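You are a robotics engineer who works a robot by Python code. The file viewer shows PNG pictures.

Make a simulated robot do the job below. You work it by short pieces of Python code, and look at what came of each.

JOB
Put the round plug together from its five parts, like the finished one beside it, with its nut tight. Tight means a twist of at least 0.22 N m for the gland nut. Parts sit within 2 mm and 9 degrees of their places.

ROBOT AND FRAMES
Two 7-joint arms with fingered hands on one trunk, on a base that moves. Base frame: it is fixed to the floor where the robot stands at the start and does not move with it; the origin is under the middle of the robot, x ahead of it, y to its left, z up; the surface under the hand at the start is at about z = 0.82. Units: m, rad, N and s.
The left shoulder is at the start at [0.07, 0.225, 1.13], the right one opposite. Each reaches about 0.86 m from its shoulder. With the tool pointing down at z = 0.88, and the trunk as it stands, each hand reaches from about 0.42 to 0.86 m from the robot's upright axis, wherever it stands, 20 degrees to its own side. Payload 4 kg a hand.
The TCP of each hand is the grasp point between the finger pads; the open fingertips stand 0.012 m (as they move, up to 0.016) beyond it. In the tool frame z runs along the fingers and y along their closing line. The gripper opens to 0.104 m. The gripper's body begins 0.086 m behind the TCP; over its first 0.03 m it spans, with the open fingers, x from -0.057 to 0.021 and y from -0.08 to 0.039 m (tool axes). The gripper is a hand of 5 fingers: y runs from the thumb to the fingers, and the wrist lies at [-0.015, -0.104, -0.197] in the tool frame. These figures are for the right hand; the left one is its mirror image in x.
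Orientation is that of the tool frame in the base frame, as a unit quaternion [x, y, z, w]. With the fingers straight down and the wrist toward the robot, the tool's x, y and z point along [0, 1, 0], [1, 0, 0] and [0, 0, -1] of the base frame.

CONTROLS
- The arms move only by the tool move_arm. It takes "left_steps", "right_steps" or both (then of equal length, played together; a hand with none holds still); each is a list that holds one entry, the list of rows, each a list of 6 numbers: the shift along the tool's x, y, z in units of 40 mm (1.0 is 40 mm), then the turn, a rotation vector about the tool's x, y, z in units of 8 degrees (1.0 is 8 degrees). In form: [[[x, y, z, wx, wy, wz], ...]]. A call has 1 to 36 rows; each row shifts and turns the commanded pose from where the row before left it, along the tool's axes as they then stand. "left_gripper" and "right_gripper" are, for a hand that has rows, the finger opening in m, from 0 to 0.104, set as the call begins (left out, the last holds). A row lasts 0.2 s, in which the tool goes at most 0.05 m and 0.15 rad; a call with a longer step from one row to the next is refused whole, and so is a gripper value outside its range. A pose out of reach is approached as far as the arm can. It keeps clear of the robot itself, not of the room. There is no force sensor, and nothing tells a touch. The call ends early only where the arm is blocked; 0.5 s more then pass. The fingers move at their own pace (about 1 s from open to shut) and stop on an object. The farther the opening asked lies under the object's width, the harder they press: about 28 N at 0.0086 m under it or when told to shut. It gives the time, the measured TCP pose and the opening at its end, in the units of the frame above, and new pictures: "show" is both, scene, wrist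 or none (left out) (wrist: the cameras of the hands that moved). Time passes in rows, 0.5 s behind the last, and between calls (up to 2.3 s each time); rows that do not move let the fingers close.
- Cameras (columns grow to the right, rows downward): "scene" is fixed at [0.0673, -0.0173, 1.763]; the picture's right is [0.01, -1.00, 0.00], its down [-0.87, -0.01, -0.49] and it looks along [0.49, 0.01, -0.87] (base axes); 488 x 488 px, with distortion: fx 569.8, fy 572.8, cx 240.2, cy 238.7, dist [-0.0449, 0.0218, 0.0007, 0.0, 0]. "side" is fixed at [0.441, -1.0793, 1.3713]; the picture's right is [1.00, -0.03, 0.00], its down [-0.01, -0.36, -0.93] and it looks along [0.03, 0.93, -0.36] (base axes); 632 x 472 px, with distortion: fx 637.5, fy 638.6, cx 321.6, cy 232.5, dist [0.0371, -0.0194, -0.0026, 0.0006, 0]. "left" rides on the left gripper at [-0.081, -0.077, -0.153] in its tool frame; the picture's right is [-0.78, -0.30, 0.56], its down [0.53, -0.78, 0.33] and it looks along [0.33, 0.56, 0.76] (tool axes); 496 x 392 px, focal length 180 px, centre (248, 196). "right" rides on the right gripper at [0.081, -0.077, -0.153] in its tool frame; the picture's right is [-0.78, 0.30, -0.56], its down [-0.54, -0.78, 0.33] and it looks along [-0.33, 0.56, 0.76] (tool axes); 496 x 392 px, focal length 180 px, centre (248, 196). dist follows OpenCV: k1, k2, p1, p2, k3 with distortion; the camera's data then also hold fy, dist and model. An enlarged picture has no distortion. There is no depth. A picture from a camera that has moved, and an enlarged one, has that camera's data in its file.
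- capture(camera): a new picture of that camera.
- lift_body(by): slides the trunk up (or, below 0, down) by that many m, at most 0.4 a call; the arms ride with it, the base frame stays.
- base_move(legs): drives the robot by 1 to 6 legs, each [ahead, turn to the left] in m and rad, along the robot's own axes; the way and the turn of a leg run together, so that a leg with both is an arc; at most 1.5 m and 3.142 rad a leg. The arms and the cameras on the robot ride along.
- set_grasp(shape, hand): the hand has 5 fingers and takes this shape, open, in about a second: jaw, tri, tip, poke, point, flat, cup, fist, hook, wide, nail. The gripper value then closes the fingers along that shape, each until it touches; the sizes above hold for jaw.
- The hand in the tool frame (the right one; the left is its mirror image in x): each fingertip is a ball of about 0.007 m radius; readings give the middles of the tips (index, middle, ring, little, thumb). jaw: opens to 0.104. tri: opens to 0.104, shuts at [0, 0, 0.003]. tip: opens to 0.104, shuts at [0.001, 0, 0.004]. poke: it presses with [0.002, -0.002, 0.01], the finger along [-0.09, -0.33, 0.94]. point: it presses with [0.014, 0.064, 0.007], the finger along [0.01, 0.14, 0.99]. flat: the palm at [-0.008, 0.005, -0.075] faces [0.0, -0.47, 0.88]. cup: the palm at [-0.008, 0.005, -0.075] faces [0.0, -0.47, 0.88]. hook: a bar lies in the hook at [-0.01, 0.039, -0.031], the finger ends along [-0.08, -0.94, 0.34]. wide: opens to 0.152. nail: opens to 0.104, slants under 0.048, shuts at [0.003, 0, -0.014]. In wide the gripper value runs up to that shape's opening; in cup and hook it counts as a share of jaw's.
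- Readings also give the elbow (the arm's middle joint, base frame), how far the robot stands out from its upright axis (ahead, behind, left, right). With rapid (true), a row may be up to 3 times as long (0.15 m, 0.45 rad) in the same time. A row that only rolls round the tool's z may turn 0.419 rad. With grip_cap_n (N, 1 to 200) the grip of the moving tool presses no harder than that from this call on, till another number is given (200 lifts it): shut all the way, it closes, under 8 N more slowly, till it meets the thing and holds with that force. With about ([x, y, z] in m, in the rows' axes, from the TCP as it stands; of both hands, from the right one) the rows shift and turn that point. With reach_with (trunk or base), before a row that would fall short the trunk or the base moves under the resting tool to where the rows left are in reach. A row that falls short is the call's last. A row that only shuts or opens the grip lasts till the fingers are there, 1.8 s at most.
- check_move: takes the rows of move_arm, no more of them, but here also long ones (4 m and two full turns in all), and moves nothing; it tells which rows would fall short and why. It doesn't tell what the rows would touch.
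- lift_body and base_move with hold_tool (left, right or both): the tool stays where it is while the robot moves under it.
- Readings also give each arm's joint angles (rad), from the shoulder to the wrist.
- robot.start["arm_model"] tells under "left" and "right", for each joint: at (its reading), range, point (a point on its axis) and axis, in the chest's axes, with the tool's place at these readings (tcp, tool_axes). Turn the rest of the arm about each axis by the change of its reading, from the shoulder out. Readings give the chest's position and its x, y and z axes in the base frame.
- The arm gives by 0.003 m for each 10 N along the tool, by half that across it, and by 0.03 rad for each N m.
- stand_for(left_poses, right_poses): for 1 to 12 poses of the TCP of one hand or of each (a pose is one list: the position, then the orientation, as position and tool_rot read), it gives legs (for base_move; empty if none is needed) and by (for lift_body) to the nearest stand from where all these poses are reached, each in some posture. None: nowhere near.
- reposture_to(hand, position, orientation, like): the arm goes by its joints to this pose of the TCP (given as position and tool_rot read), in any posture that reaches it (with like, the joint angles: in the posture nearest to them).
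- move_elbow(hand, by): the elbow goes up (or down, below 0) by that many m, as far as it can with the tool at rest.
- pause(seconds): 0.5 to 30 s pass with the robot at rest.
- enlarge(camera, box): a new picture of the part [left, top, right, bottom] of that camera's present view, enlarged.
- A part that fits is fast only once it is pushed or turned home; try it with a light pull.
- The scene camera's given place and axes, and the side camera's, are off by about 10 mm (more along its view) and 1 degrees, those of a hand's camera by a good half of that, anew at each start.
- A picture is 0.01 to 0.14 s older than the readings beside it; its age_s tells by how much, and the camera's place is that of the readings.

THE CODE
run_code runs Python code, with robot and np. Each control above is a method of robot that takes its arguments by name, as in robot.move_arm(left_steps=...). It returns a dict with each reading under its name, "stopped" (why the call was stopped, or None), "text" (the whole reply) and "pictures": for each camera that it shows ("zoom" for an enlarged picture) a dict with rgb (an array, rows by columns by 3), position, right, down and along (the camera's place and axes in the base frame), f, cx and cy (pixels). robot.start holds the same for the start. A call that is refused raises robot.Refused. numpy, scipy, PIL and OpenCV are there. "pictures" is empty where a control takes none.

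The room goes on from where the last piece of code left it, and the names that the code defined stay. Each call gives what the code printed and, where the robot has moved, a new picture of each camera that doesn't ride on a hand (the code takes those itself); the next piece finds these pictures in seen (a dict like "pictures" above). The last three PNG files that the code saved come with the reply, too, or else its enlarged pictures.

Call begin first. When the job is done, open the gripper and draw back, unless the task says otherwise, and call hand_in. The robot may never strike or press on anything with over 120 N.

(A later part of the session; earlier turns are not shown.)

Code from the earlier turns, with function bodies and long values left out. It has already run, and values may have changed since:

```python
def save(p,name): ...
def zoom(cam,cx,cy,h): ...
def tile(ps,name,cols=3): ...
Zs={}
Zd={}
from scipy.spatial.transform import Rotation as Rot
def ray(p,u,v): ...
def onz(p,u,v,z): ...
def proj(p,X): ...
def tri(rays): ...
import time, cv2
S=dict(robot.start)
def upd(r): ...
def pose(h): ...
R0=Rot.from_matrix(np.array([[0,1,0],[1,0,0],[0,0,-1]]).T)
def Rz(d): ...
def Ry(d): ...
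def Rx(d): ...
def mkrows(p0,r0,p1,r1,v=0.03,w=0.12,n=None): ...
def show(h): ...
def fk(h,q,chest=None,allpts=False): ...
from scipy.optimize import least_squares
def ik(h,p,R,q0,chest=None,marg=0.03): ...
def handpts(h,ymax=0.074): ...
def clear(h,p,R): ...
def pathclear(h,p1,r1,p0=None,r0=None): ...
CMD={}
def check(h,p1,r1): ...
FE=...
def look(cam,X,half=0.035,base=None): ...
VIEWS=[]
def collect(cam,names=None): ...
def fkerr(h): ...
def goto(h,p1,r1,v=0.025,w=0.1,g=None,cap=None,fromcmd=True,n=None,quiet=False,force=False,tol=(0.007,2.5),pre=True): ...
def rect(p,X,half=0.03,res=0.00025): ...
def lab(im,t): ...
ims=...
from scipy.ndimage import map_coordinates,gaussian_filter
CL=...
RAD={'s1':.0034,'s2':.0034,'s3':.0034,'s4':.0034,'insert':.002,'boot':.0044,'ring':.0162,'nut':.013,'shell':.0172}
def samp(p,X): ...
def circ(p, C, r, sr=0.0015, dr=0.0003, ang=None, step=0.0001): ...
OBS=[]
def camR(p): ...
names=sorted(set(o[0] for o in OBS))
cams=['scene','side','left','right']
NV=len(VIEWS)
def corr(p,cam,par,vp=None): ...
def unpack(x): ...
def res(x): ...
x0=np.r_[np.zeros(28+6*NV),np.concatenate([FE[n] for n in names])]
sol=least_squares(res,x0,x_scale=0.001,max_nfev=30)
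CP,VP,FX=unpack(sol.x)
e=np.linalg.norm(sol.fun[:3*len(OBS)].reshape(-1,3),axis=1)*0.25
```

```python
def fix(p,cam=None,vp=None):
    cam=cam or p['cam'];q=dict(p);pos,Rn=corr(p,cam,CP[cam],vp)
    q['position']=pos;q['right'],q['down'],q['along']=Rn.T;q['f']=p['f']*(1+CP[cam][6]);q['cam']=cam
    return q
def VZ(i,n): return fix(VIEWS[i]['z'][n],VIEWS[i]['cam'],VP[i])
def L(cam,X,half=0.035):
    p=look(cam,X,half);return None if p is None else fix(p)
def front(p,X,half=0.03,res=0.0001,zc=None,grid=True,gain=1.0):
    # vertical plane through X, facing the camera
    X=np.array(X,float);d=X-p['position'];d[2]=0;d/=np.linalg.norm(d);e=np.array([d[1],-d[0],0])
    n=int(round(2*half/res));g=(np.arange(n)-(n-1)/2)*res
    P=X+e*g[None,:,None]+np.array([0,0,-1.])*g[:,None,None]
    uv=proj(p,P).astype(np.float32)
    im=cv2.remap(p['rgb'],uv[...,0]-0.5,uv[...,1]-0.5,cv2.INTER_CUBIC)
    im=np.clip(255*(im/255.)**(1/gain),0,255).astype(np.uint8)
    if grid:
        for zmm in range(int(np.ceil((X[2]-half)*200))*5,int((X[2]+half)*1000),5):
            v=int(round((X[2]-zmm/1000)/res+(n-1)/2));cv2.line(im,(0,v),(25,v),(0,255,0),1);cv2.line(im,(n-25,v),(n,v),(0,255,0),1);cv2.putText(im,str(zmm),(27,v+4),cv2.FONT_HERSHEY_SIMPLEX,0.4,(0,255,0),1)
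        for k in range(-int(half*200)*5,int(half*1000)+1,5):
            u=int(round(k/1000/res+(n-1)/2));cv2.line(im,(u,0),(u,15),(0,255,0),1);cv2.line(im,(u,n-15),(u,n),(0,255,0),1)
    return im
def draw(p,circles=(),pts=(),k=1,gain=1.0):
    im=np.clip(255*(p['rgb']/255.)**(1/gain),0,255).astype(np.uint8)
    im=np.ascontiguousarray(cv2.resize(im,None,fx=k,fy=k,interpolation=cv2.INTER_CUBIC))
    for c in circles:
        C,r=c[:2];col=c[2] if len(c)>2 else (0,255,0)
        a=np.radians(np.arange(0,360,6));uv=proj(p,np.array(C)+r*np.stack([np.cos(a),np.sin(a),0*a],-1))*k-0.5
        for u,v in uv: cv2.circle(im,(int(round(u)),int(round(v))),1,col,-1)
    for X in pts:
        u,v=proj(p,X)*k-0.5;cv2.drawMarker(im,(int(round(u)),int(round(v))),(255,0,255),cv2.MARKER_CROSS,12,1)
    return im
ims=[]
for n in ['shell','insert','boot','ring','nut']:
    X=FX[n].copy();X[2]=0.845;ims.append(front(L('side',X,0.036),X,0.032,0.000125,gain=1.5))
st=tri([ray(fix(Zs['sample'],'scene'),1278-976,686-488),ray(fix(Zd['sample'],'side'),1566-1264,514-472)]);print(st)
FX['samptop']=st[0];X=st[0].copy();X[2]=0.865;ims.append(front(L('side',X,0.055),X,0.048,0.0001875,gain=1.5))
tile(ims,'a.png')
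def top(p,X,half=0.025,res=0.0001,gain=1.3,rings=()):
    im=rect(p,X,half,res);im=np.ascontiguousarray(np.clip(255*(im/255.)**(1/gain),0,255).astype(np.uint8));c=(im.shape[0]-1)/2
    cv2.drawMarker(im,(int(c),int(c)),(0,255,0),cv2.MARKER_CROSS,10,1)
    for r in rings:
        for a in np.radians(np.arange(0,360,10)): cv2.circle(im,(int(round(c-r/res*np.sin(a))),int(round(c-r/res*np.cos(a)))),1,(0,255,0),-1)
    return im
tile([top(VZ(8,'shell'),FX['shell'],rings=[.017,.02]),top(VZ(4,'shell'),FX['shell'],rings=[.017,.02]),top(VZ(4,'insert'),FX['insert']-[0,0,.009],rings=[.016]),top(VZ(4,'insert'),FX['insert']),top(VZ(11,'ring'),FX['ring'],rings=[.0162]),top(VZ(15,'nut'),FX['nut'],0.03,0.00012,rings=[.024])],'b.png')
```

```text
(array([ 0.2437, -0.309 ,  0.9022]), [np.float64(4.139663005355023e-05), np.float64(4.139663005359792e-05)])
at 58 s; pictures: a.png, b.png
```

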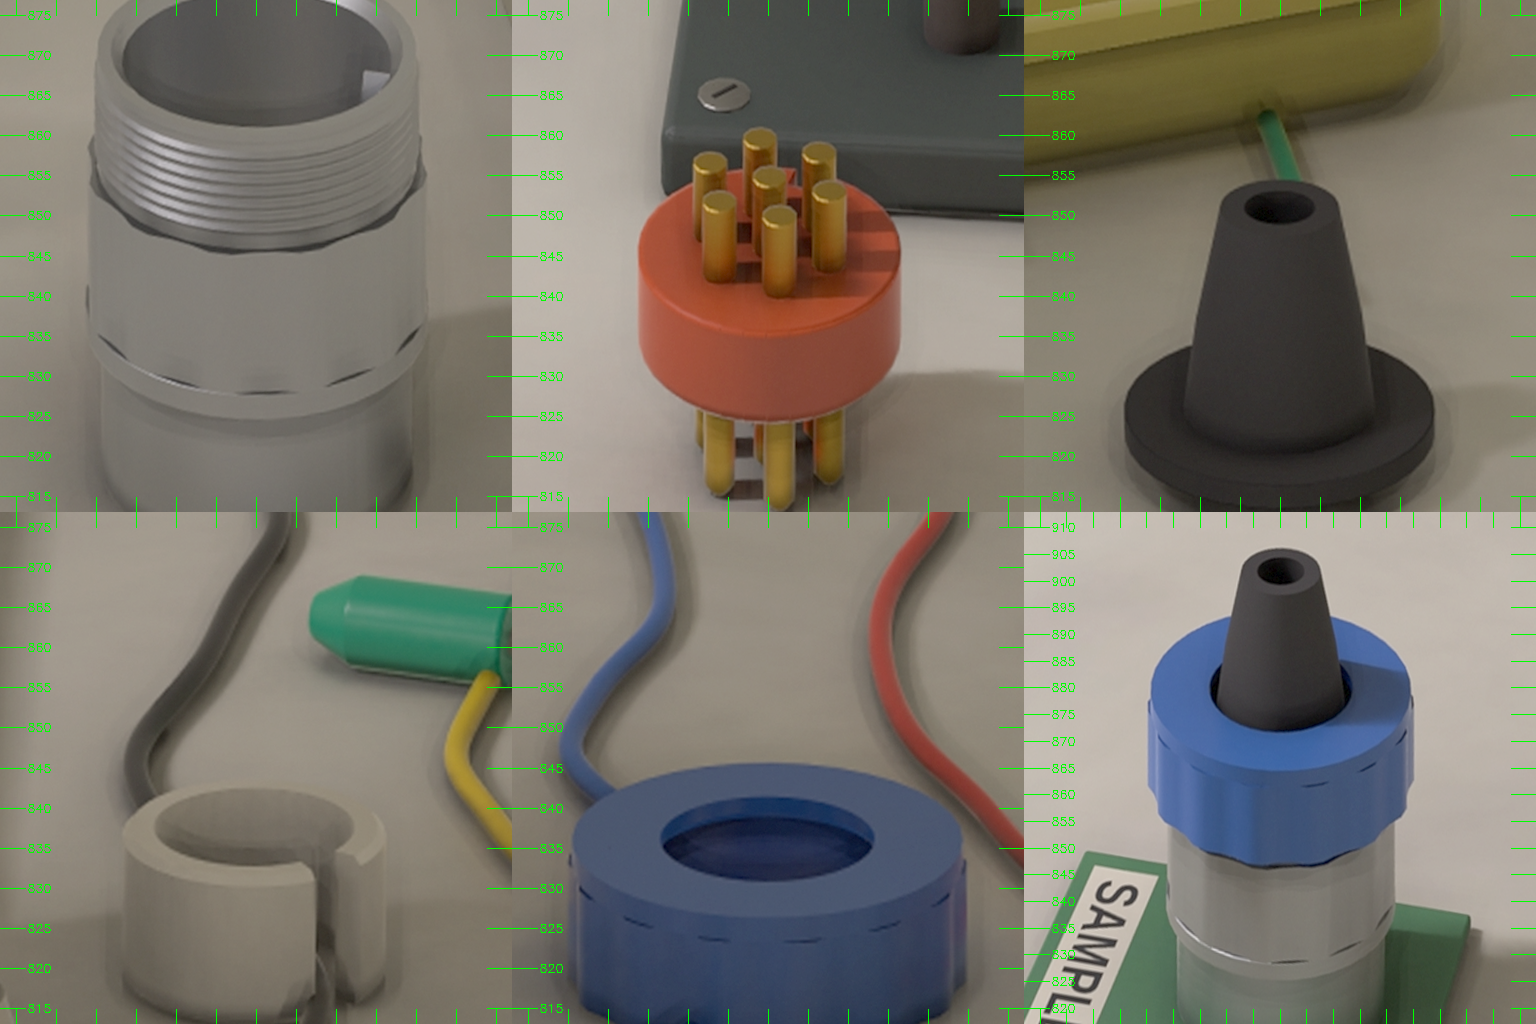

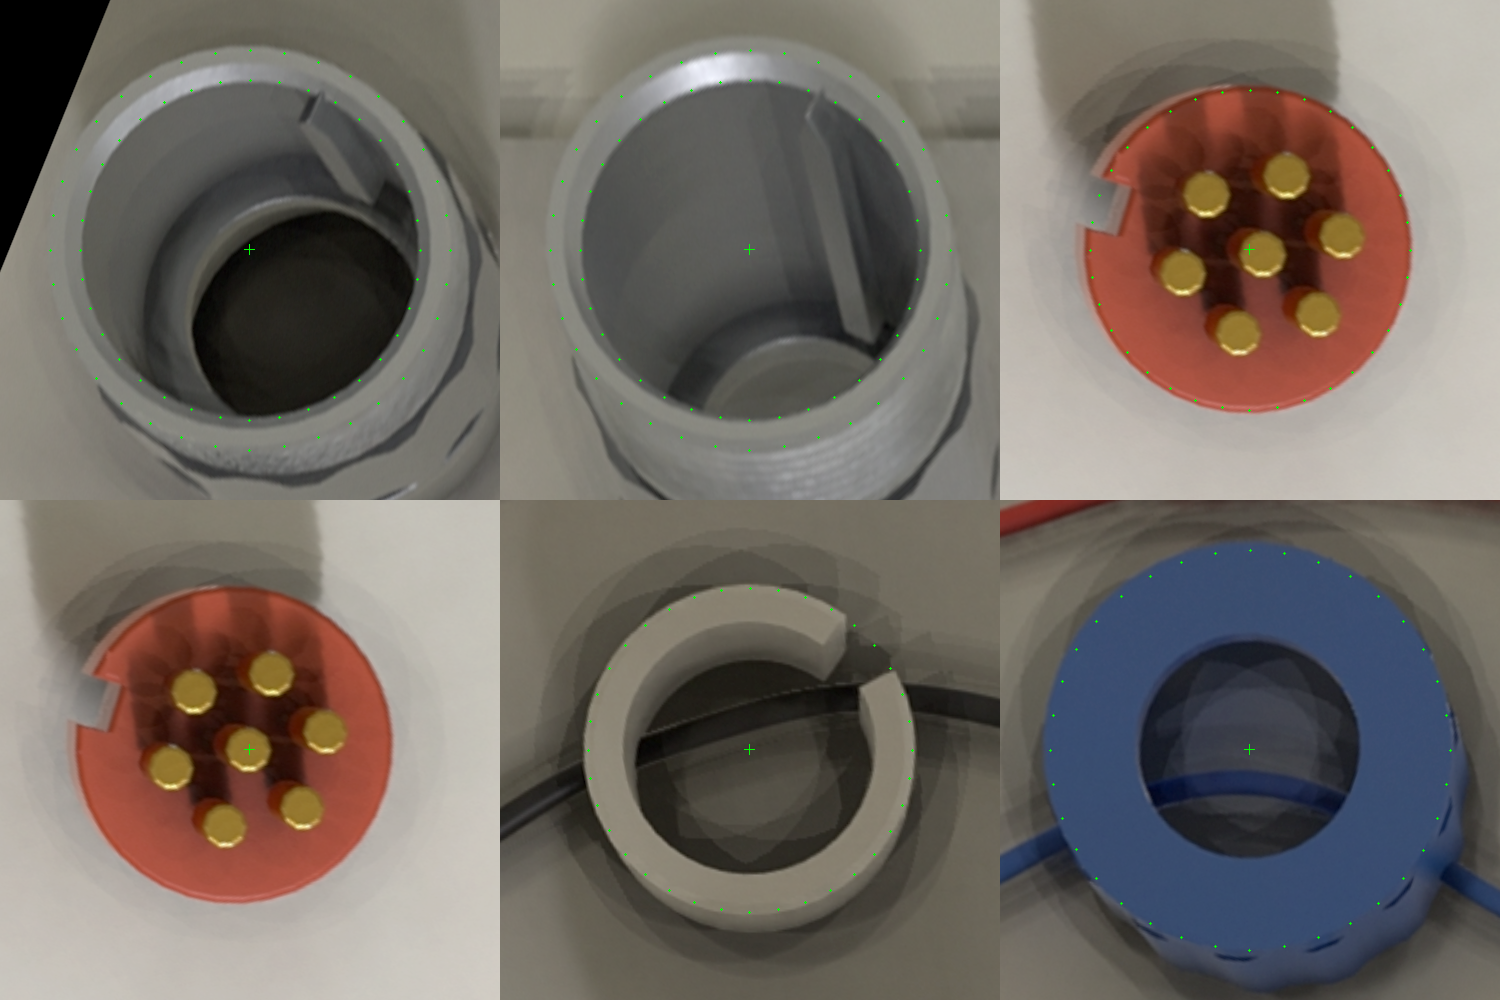

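```python
TZ=0.8195
zs=fix(Zs['shell'],'scene');zd=fix(Zd['shell'],'side')
print('wall',onz(zs,100,122,TZ),onz(zs,450,122,TZ),onz(zd,400,0,TZ),onz(zd,558,470,TZ))
print('wall top of band',onz(zs,450,103,TZ))
goto('left',[0.45,0.30,1.12],Rz(-20)*R0)
upd(robot.set_grasp(shape='tip',hand='right'))
show('right')
CMD['right']=pose('right')
goto('right',[0.48,-0.28,1.10],Rz(0)*R0,g=0.062);show('right')
goto('right',[0.50,-0.26,1.0],Rz(60)*R0);show('right')
Rg=Ry(-30)*Rz(90)*R0
goto('right',[0.53,-0.22,0.95],Rg);show('right')
```

```text
wall [ 0.6388 -0.1163  0.8195] [ 0.6383 -0.1998  0.8195] [0.6389 0.0423 0.8195] [ 0.6375 -0.2153  0.8195]
wall top of band [ 0.6436 -0.2002  0.8195]
left at [0.4485 0.3008 1.1191] err mm [-1.5  0.8 -0.9] deg [-0.09 -0.07  0.05] w 0.0492 chest z 1.2497
right [ 0.4192 -0.3478  1.2565] rot vs R0 [ -0.2787   0.3049 -62.2339] w 0.0981 q [2.539, 1.07, -1.99, 2.089, 1.555, -2.007, 1.868] t 60.9
right at [ 0.4824 -0.2786  1.0982] err mm [ 2.4  1.4 -1.8] deg [-0.16 -0.16  0.08] w 0.0618 chest z 1.2493
right [ 0.4824 -0.2786  1.0982] rot vs R0 [-0.1621 -0.1619  0.0812] w 0.0618 q [2.173, 1.237, -2.077, 2.232, 1.197, -1.159, 1.075] t 63.8
right at [ 0.5024 -0.2601  0.9995] err mm [ 2.4 -0.1 -0.5] deg [-0.09 -0.33  0.09] w 0.0618 chest z 1.2499
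right [ 0.5024 -0.2601  0.9995] rot vs R0 [-0.3322 -0.0887 60.0931] w 0.0618 q [1.841, 1.176, -2.073, 1.855, 1.957, -0.721, -0.599] t 66.3
right at [ 0.5298 -0.2209  0.9496] err mm [-0.2 -0.9 -0.4] deg [-0.05  0.2  -0.25] w 0.0618 chest z 1.2541
right [ 0.5298 -0.2209  0.9496] rot vs R0 [-29.7965   0.0518  89.749 ] w 0.0618 q [1.593, 1.121, -2.007, 1.89, 1.798, -0.401, -1.222] t 68.3
at 68 s; pictures: scene, side
```

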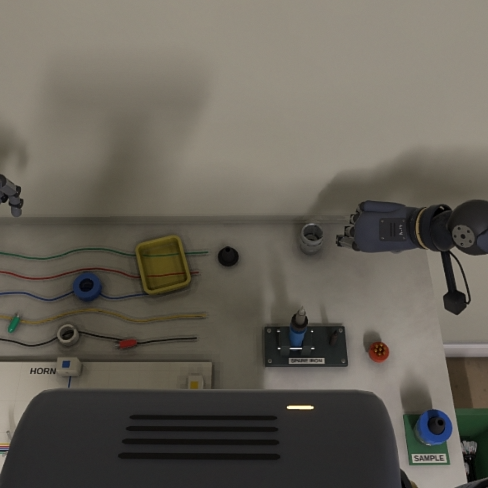

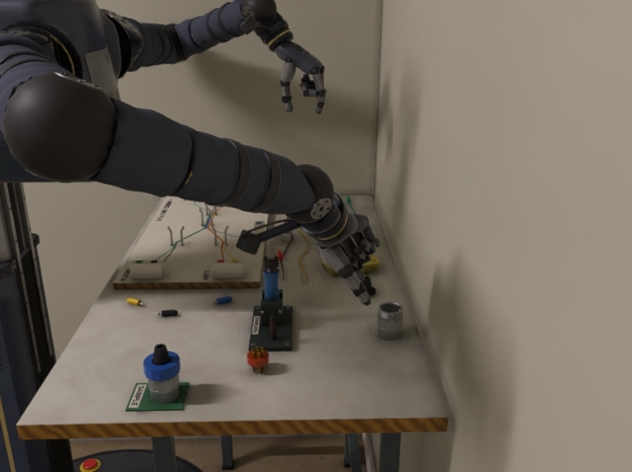

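```python
WALL=0.638
def tips(h,cmd=False):
    p,R=CMD[h] if cmd else pose(h);return R.apply(np.array(S[h+'_fingertips']))+p
def balls(im,p,Xs,r=0.007,k=1,col=(255,255,0)):
    for X in Xs:
        u,v=proj(p,X)*k-0.5;d=(X-p['position'])@p['along'];cv2.circle(im,(int(round(u)),int(round(v))),int(round(r*p['f']/d*k)),col,1)
    return im
SH=np.array([0.5871,-0.145,0.871])
pg=np.array([SH[0],SH[1],0.854])-Rg.apply([0,0,0.003])
goto('right',pg+[-0.01,0,0.05],Rg,force=True,v=0.015)
ims=[]
for c in ['scene','side','right']:
    p=L(c,pg+[0,0,0.035],0.07);ims.append(balls(draw(p,[(SH,0.0195)],gain=1.3),p,tips('right')[[0,4]]))
tile(ims,'a.png');print(tips('right'))
```

```text
right at [ 0.5761 -0.1438  0.9072] err mm [0.5 1.2 0.6] deg [ 0.08 -0.13  0.14] w 0.0618 chest z 1.2545
[[ 0.5782 -0.1054  0.9035]
 [ 0.5601 -0.1484  0.9521]
 [ 0.5699 -0.1511  0.9672]
 [ 0.5774 -0.1514  0.9782]
 [ 0.5782 -0.183   0.9043]]
at 70 s; pictures: scene, side, a.png
```

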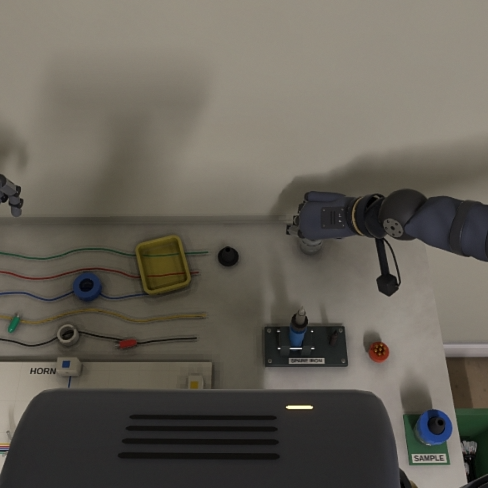

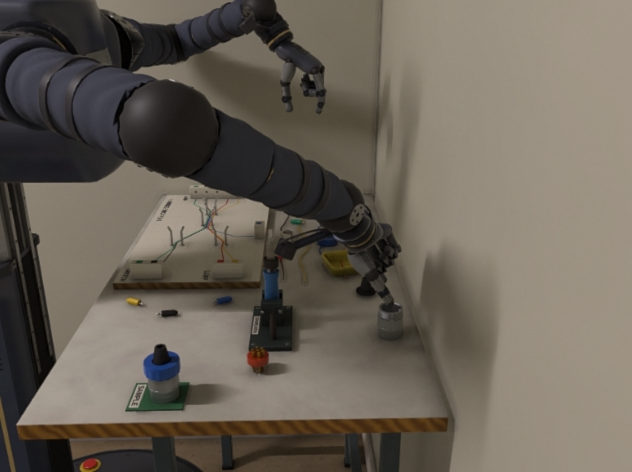

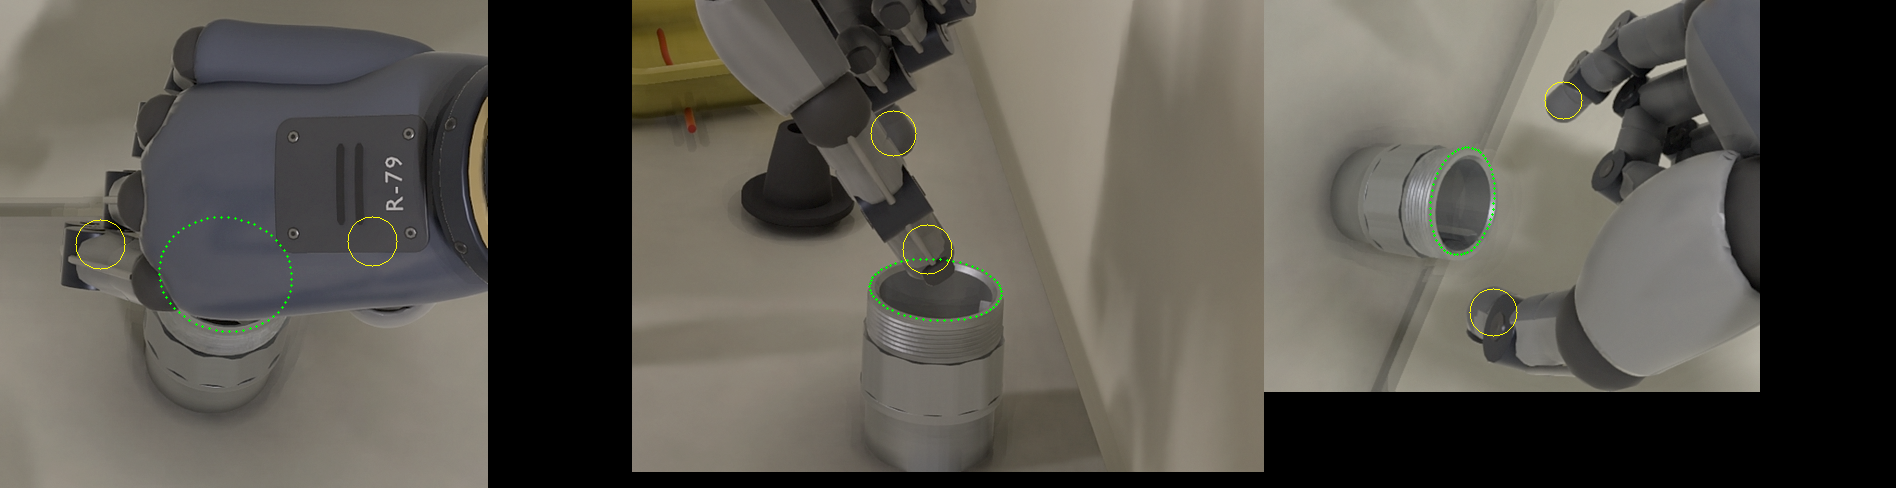

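```python
goto('right',pg+[0,0,0.03],Rg,force=True,v=0.01)
goto('right',pg,Rg,force=True,v=0.008)
def view(h,X,circles=(),cams=('scene','side','right'),half=0.05,idx=[0,4],fn='a.png',k=1):
    ims=[];P={}
    for c in cams:
        p=L(c,X,half)
        if p is None: continue
        P[c]=p;im=draw(p,circles,gain=1.3,k=k)
        if h: im=balls(im,p,tips(h)[idx],k=k)
        ims.append(im)
    tile(ims,fn,len(ims));return P
view('right',pg,[(SH,0.0195)],cams=('side','right'));print(tips('right')[[0,4]])
```

```text
right at [ 0.5847 -0.1454  0.887 ] err mm [-0.9 -0.4  0.4] deg [-0.11 -0.02 -0.03] w 0.0618 chest z 1.2545
right at [ 0.5861 -0.1472  0.8569] err mm [ 0.5 -2.2  0.3] deg [-0.11 -0.02 -0.03] w 0.0618 chest z 1.2545
[[ 0.5883 -0.1088  0.8531]
 [ 0.5881 -0.1864  0.8541]]
at 73 s; pictures: scene, side, a.png
```

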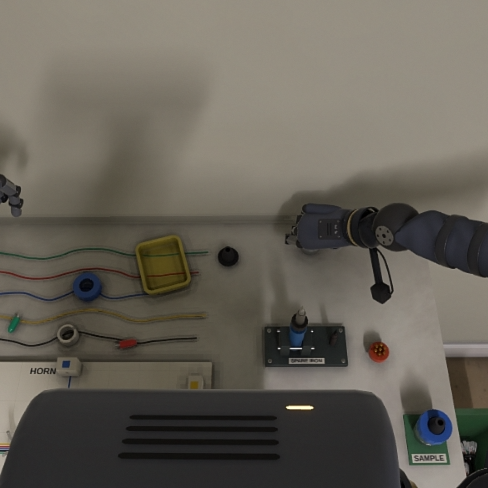

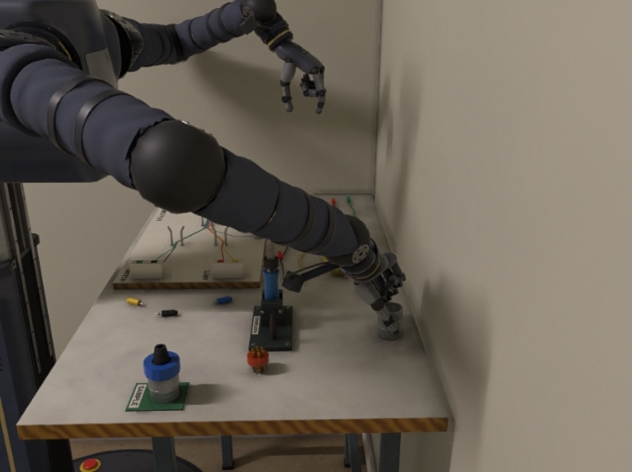

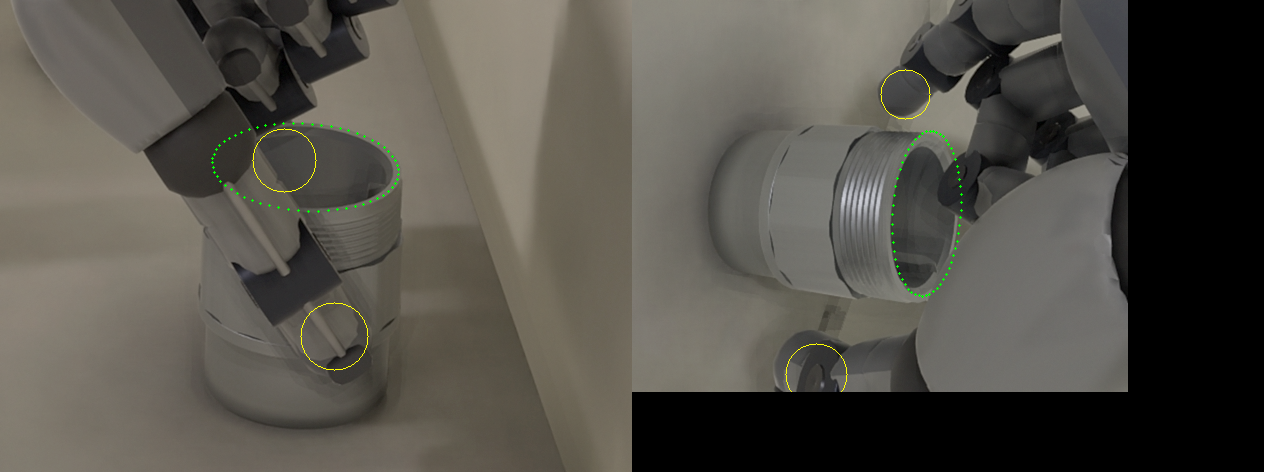

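```python
def grip(h,g,cap=None,n=1):
    kw={h+'_gripper':float(g)}
    if cap is not None: kw['grip_cap_n']=cap
    r=upd(robot.move_arm(**{h+'_steps':[[[0]*6]*n]},**kw))
    print('grip',S[h+'_gripper_width'],np.array(S[h+'_fingertips'])[[0,1,4]].tolist(),'pos-cmd',((pose(h)[0]-CMD[h][0])*1000).round(1))
    return r
grip('right',0.048,6)
grip('right',0.0,6,3)
grip('right',0.0,12,2)
goto('right',pg+[0,0,0.008],Rg,force=True,v=0.004)
view('right',pg,[(SH+[0,0,0.008],0.0195)],cams=('side','right'));
```

```text
grip 0.0483 [[0.0001, 0.0314, 0.0039], [-0.0087, -0.0045, -0.0469], [-0.0005, -0.0324, 0.0028]] pos-cmd [ 0.4 -2.6  0.1]
grip 0.0369 [[-0.0006, 0.0258, 0.0048], [-0.0091, -0.0036, -0.0559], [-0.0003, -0.026, 0.0028]] pos-cmd [ 0.3 -2.5  0.2]
grip 0.0372 [[0.0006, 0.0252, 0.0044], [-0.0088, -0.0027, -0.0585], [-0.0003, -0.026, 0.0028]] pos-cmd [ 0.5 -2.3  0.3]
right at [ 0.5866 -0.1462  0.8646] err mm [ 1.  -1.2  0. ] deg [-0.11 -0.02 -0.03] w 0.0369 chest z 1.2552
at 77 s; pictures: scene, side, a.png
```

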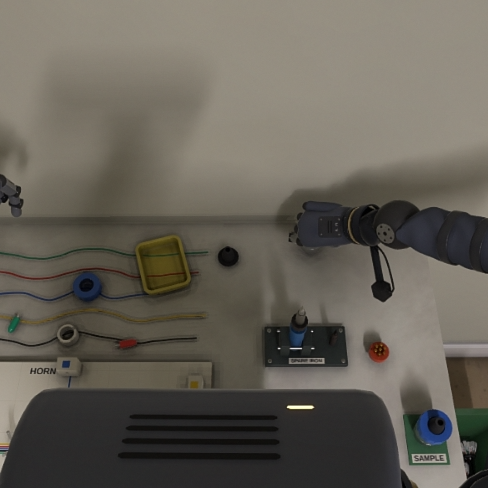

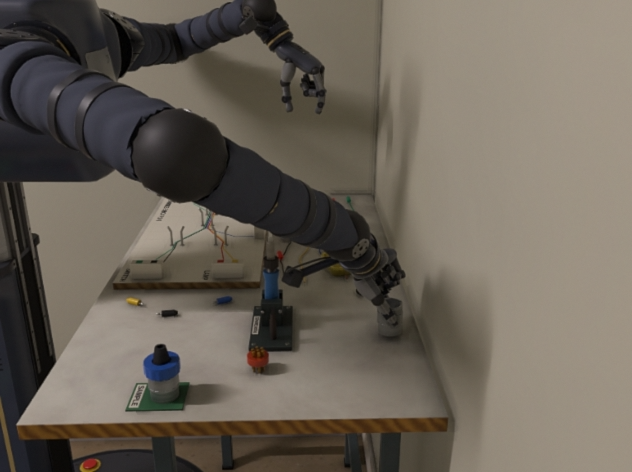

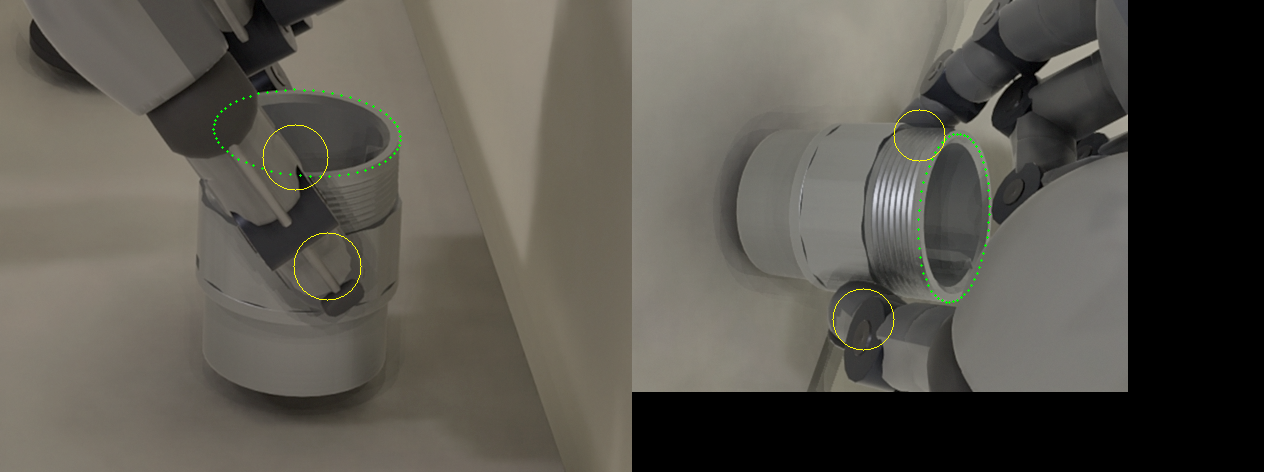

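```python
A=np.array([0.49,-0.255])
Rg2=Rz(45)*Rg
pg2=np.array([A[0],A[1],0.854])-Rg2.apply([0,0,0.003])
goto('right',pg+[-0.005,-0.005,0.025],Rg,force=True,v=0.008)
goto('right',pg+[-0.04,-0.06,0.025],Rz(15)*Rg,force=True,v=0.012,w=0.06)
goto('right',pg2+[0,0,0.025],Rg2,v=0.012,w=0.06)
goto('right',pg2+[0,0,0.005],Rg2,v=0.006)
view('right',pg2,[([A[0],A[1],0.876],0.0195),([A[0],A[1],TZ+0.005],0.0195)]);show('right')
```

```text
right at [ 0.5807 -0.1499  0.8817] err mm [0.1 0.1 0.1] deg [-0.11 -0.02 -0.03] w 0.037 chest z 1.2552
right at [ 0.5453 -0.2051  0.8817] err mm [-0.3 -0.1  0.1] deg [-0.06  0.07 -0.14] w 0.037 chest z 1.2552
right at [ 0.49   -0.2583  0.8816] err mm [ 1.1 -2.2  0. ] deg [ 0.33 -0.1  -0.12] w 0.0368 chest z 1.2551
right at [ 0.4879 -0.2559  0.8623] err mm [-1.   0.2  0.7] deg [-0.2  -0.05 -0.15] w 0.0368 chest z 1.2551
right [ 0.4879 -0.2559  0.8623] rot vs R0 [-29.8924   0.1799 134.8542] w 0.0368 q [1.114, 1.021, -1.576, 1.433, 2.271, -1.103, -2.485] t 83.1
at 83 s; pictures: scene, side, a.png
```

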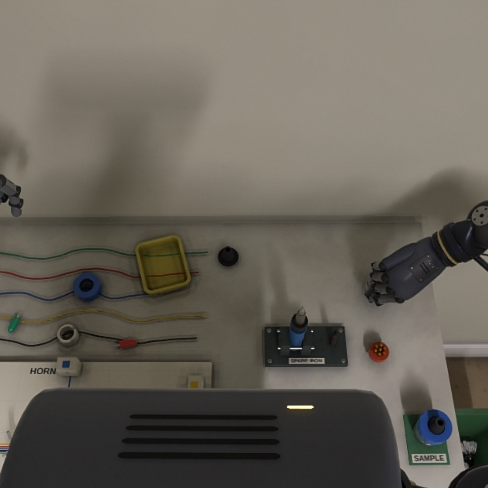

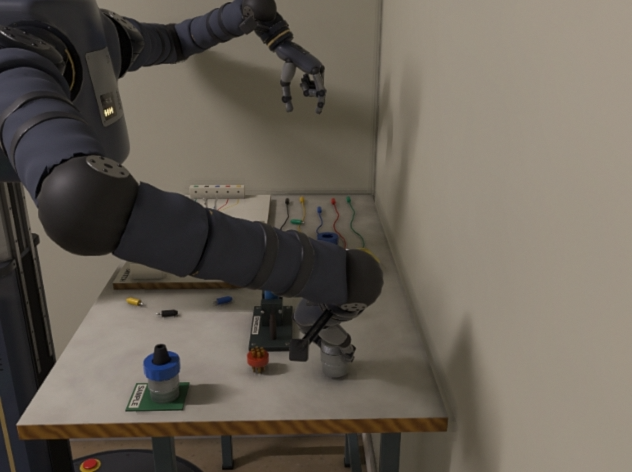

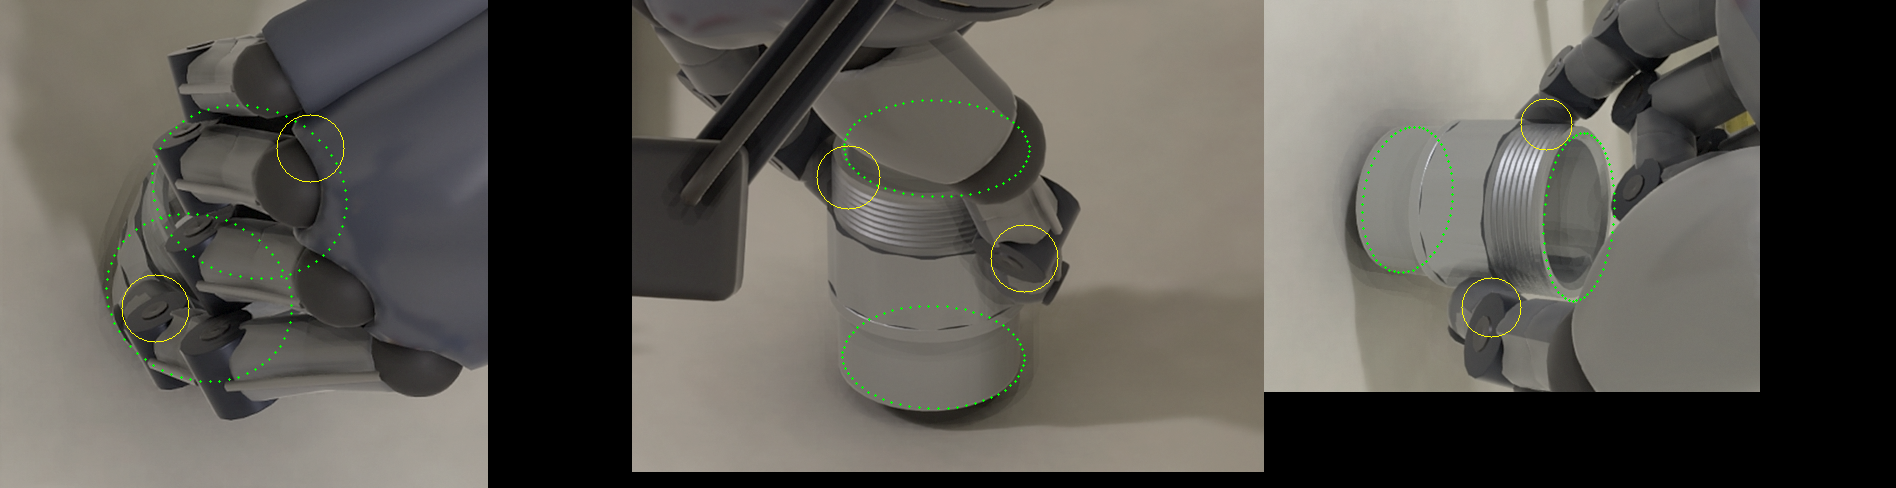

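```python
goto('right',pg2+[0,0,-0.0003],Rg2,v=0.002)
grip('right',0.06,None,4)
goto('right',pg2+[0,0,0.05],Rg2,v=0.01)
goto('right',[0.47,-0.30,0.95],Rz(90)*R0)
SH=np.array([A[0]-0.001,A[1],0.871])
P=view(None,SH-[0,0,0.015],[(SH,0.0195),(SH,0.0182)],half=0.04)
for c in P:
    print(c,circ(P[c],SH-[0,0,0.0013],0.0168,0.002),circ(P[c],SH,0.0195,0.002))
tile([top(P[c],SH,rings=[0.0182,0.0195]) for c in P],'b.png')
```

```text
right at [ 0.4886 -0.257   0.8567] err mm [-0.3 -0.9  0.4] deg [-0.16 -0.15 -0.16] w 0.0368 chest z 1.2551
grip 0.0598 [[0.0007, 0.0365, 0.0033], [-0.0089, -0.0034, -0.0463], [-0.0001, -0.038, 0.0034]] pos-cmd [-0.5 -0.7  0.1]
right at [ 0.4895 -0.2554  0.9078] err mm [0.6 0.7 1.2] deg [-0.31 -0.09 -0.17] w 0.0598 chest z 1.2555
right at [ 0.4702 -0.2999  0.951 ] err mm [0.2 0.1 1. ] deg [-0.11 -0.11 -0.11] w 0.0598 chest z 1.2527
scene (array([ 0.4895, -0.2564,  0.8697]), np.float64(0.016828390842101262), np.float64(6.4914099699770516)) (array([ 0.4906, -0.2572,  0.871 ]), np.float64(0.01879804178684831), np.float64(4.426388750837978))
side (array([ 0.4896, -0.2563,  0.8697]), np.float64(0.01668607377792928), np.float64(5.314638786958992)) (array([ 0.4896, -0.2564,  0.871 ]), np.float64(0.019882524974472942), np.float64(4.509672567581398))
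right (array([ 0.4893, -0.2581,  0.8697]), np.float64(0.01704259468844569), np.float64(5.486734185894717)) (array([ 0.4905, -0.2569,  0.871 ]), np.float64(0.01885266696064408), np.float64(4.2706895455510345))
at 90 s; pictures: scene, side, a.png, b.png
```

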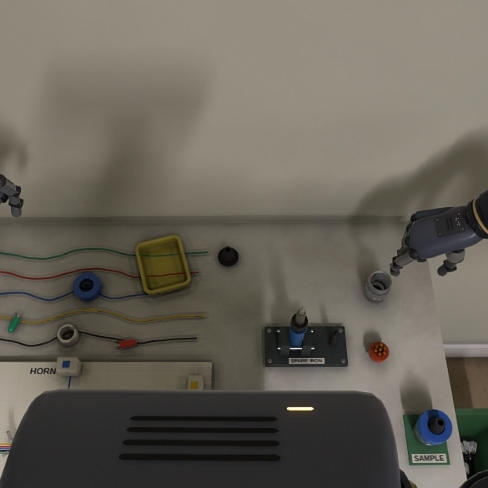

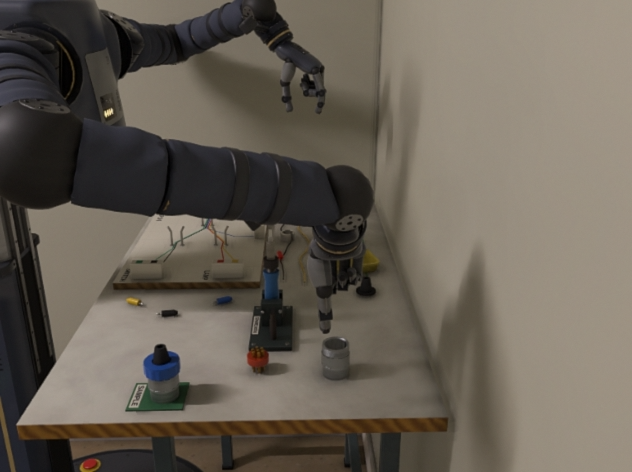

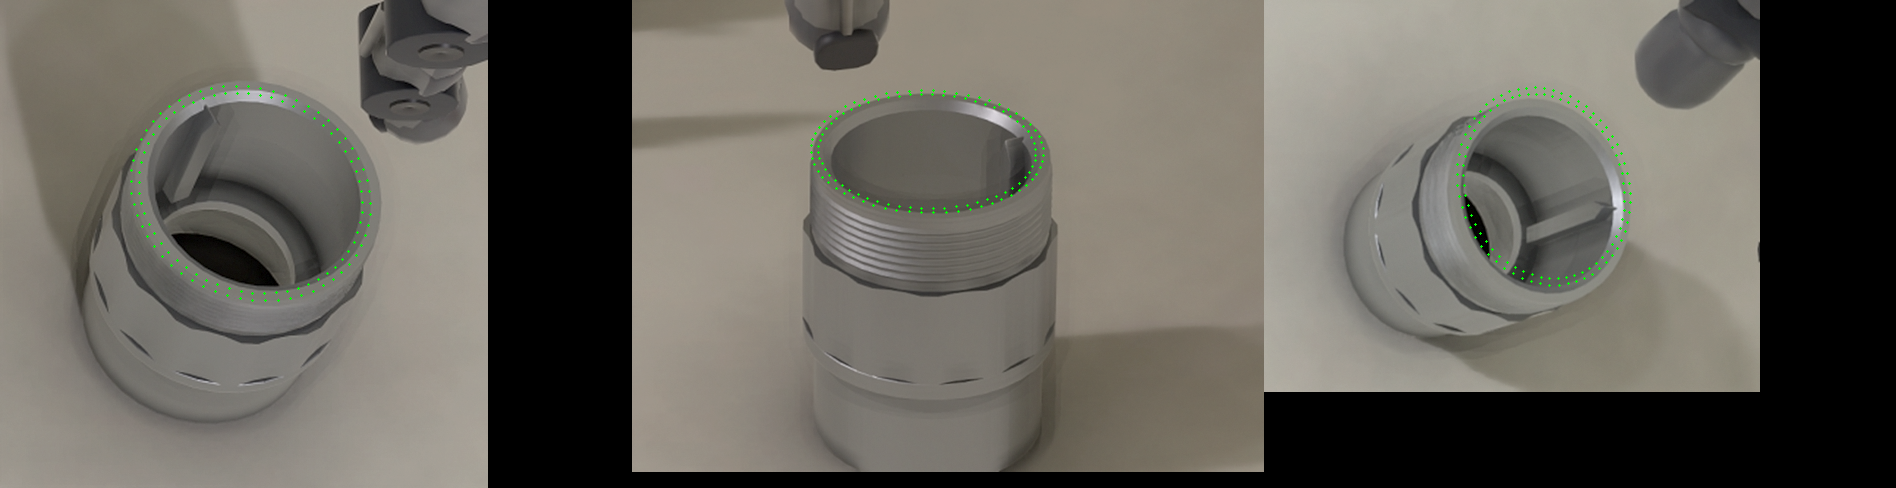

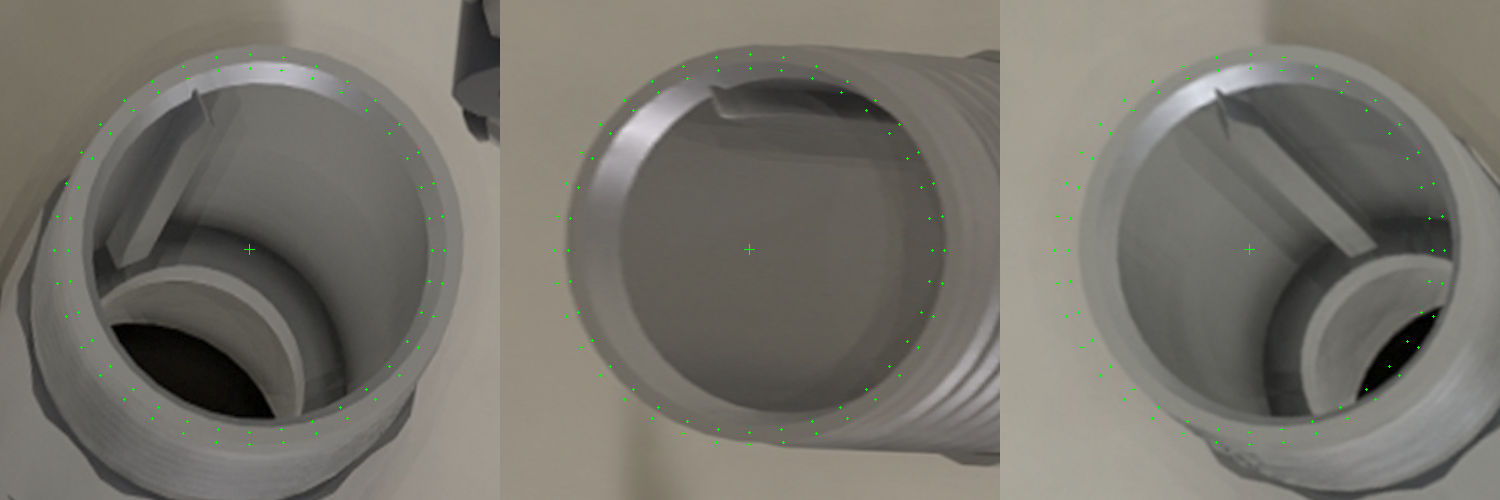

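```python
def topxy(X,u,v,half=0.025,res=0.0001):
    c=(round(2*half/res)-1)/2;return np.array(X)+np.array([-(v-c)*res,-(u-c)*res,0])
kt=tri([ray(P['scene'],*proj(P['scene'],topxy(SH,195,92))),ray(P['side'],*proj(P['side'],topxy(SH,211,86)))])
SH=np.array([0.4895,-0.2564,0.871]);d=kt[0]-SH;KEY=np.degrees(np.arctan2(d[1],d[0]));print(kt,KEY,np.hypot(*d[:2]))
# hand camera from the tracked command instead of the noisy reading
MNT={}
for h in ('left','right'):
    ps=[p for V in VIEWS if V['cam']==h for p in list(V['z'].values())[:1]]
    MNT[h]=(np.mean([p['hR'].inv().apply(p['position']-p['hp']) for p in ps],0),Rot.concatenate([p['hR'].inv()*Rot.from_matrix(camR(p)) for p in ps]).mean())
print(MNT['right'][0],MNT['right'][1].as_matrix().T)
def L(cam,X,half=0.035,usecmd=True):
    p=look(cam,X,half)
    if p is None: return None
    if cam in MNT and usecmd:
        hp,hR=CMD[cam];p['position']=hp+hR.apply(MNT[cam][0]);p['right'],p['down'],p['along']=(hR*MNT[cam][1]).as_matrix().T;p['cp'],p['cR']=hp,hR
    return fix(p)
IN=FX['insert'].copy();Ri=Rz(73.2)*R0
goto('right',[IN[0],IN[1],0.93],Ri,g=0.034)
goto('right',[IN[0],IN[1],0.872],Ri,v=0.012)
P=view('right',IN,[(IN-[0,0,0.0095],0.0162)],half=0.04);print(tips('right',True)[[0,4]],S['right_fingertips'])
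```

```text
(array([ 0.5054, -0.2498,  0.8701]), [np.float64(0.00014397507676361642), np.float64(0.00014397507676352174)]) 22.7410427419449 0.01719333159145379
[ 0.0825 -0.0772 -0.1522] [[-0.7762  0.2953 -0.5571]
 [-0.5348 -0.7764  0.3335]
 [-0.334   0.5568  0.7606]]
right at [ 0.3714 -0.2462  0.933 ] err mm [-1. -1.  3.] deg [-0.13 -0.1   0.12] w 0.0292 chest z 1.2587
right at [ 0.3718 -0.2469  0.8708] err mm [-0.6 -1.7 -1.2] deg [-0.11  0.02  0.25] w 0.0326 chest z 1.2535
[[ 0.3794 -0.2226  0.8683]
 [ 0.3647 -0.269   0.8688]] [[-0.0002, 0.0236, 0.0037], [-0.0093, -0.0042, -0.0466], [-0.0244, -0.0069, -0.0546], [-0.0362, -0.0078, -0.0624], [0.0005, -0.025, 0.0032]]
at 93 s; pictures: scene, side, a.png
```

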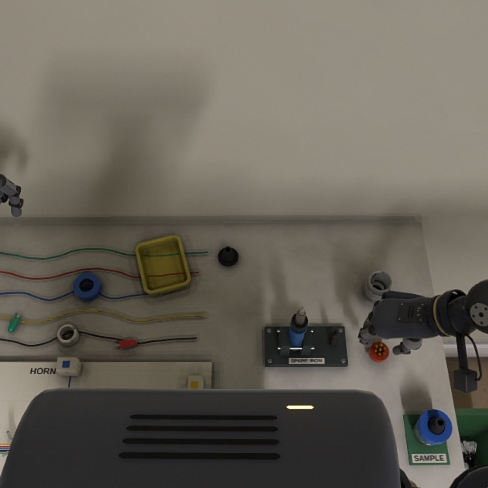

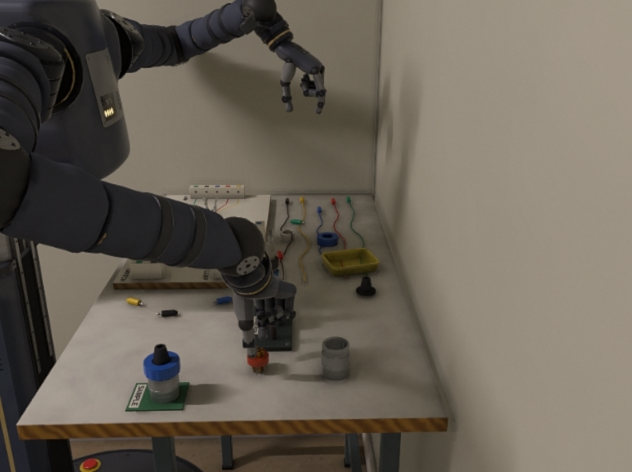

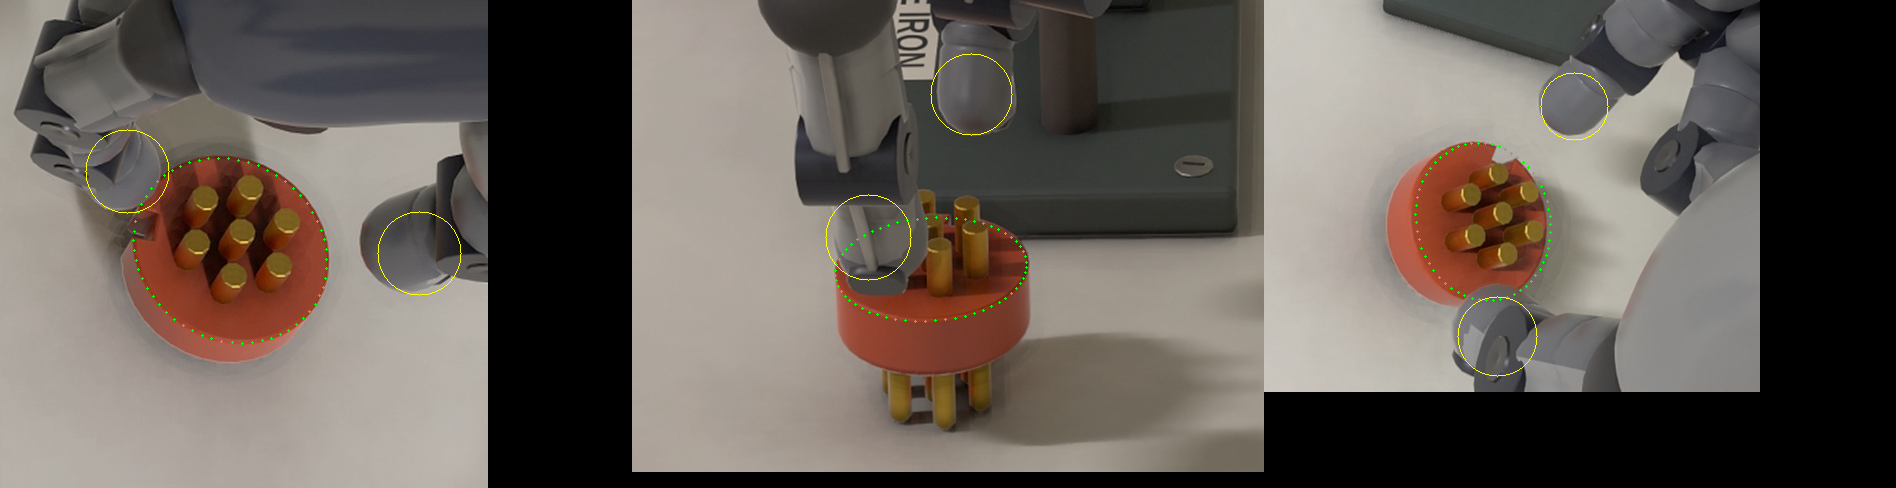

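```python
def view(h,X,circles=(),cams=('scene','side','right'),half=0.05,idx=[0,4],fn='a.png',k=1,pts=()):
    ims=[];P={}
    for c in cams:
        p=L(c,X,half)
        if p is None: continue
        P[c]=p;im=draw(p,circles,pts,gain=1.3,k=k)
        if h: im=balls(im,p,tips(h,True)[idx],k=k)
        ims.append(im)
    tile(ims,fn,len(ims));return P
goto('right',[IN[0],IN[1]+0.0003,0.857],Ri,v=0.004)
grip('right',0.027,None,4)
P=view('right',IN,[(IN-[0,0,0.0095],0.0162)],half=0.035);print(tips('right',True)[[0,4]])
```

```text
right at [ 0.3725 -0.2471  0.8563] err mm [ 0.1 -2.2 -0.7] deg [-0.11  0.02  0.25] w 0.0326 chest z 1.2535
grip 0.0282 [[-0.0001, 0.021, 0.0041], [-0.0093, -0.0042, -0.0466], [-0.0001, -0.0203, 0.0019]] pos-cmd [ 0.1 -2.4 -0.5]
[[ 0.3786 -0.2248  0.8529]
 [ 0.3666 -0.2643  0.8551]]
at 95 s; pictures: scene, side, a.png
```

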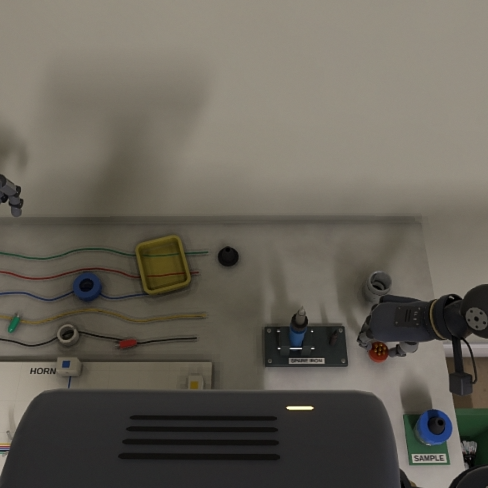

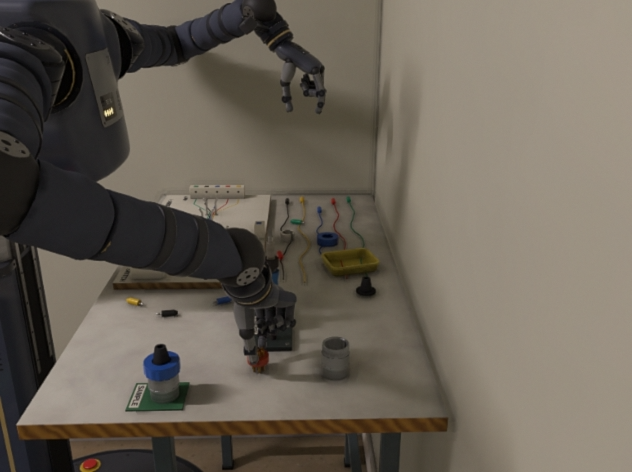

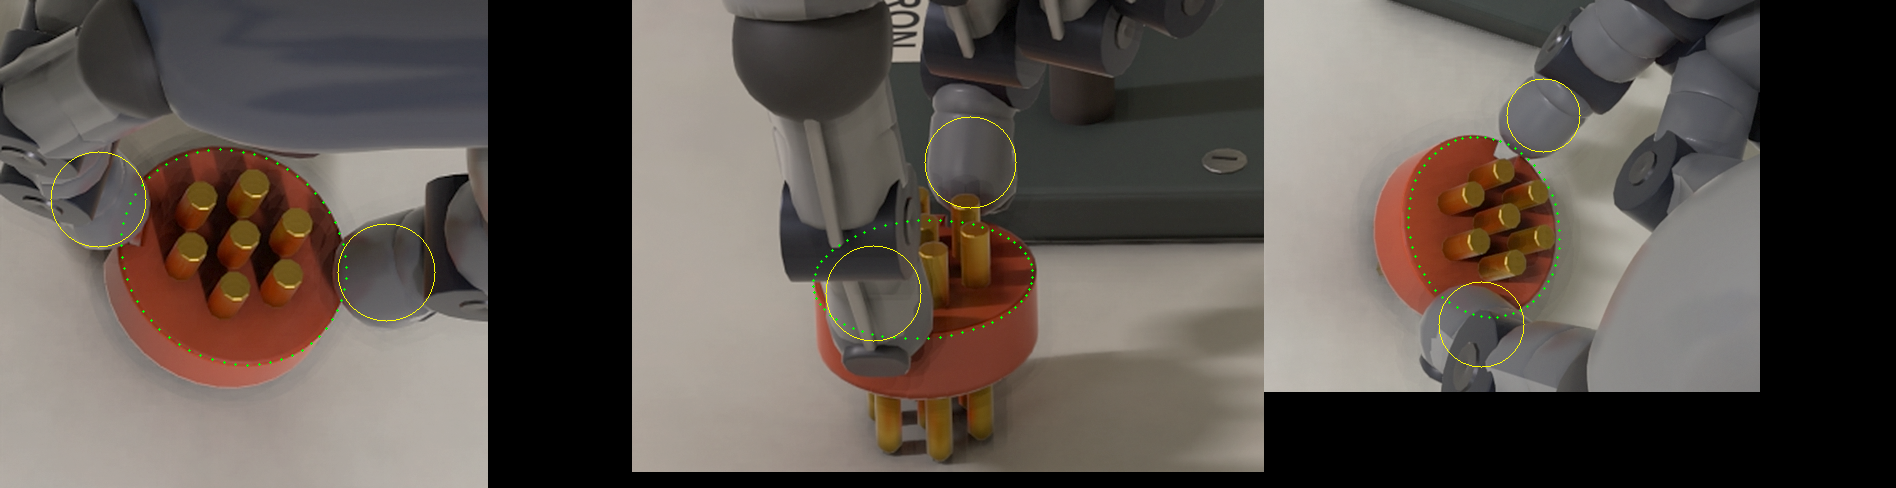

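```python
goto('right',[IN[0]+0.0001,IN[1]+0.0013,0.857],Ri,v=0.004)
grip('right',0.0,4,4)
P0=view(None,IN,[(IN-[0,0,0.0095],0.0162)],half=0.035,fn='b.png')
grip('right',0.0,8,2)
goto('right',CMD['right'][0]+[0,0,0.012],Ri,v=0.004)
P=view(None,IN+[0,0,0.012],[(IN+[0,0,0.0025],0.0162)],half=0.035)
```

```text
right at [ 0.3725 -0.2449  0.8562] err mm [ 0.  -1.  -0.8] deg [-0.11  0.02  0.12] w 0.0283 chest z 1.2535
grip 0.0136 [[0.001, 0.014, 0.0036], [-0.0084, -0.0027, -0.0518], [-0.0002, -0.0151, 0.003]] pos-cmd [-1.3  0.3  0.3]
grip 0.0119 [[0.001, 0.014, 0.0049], [-0.0081, -0.0019, -0.0575], [0.0002, -0.0151, 0.0028]] pos-cmd [-1.2  0.2  0.5]
right at [ 0.3739 -0.2431  0.8688] err mm [ 1.4  0.8 -0.2] deg [-0.11  0.02  0.12] w 0.0118 chest z 1.2535
at 99 s; pictures: scene, side, b.png, a.png
```

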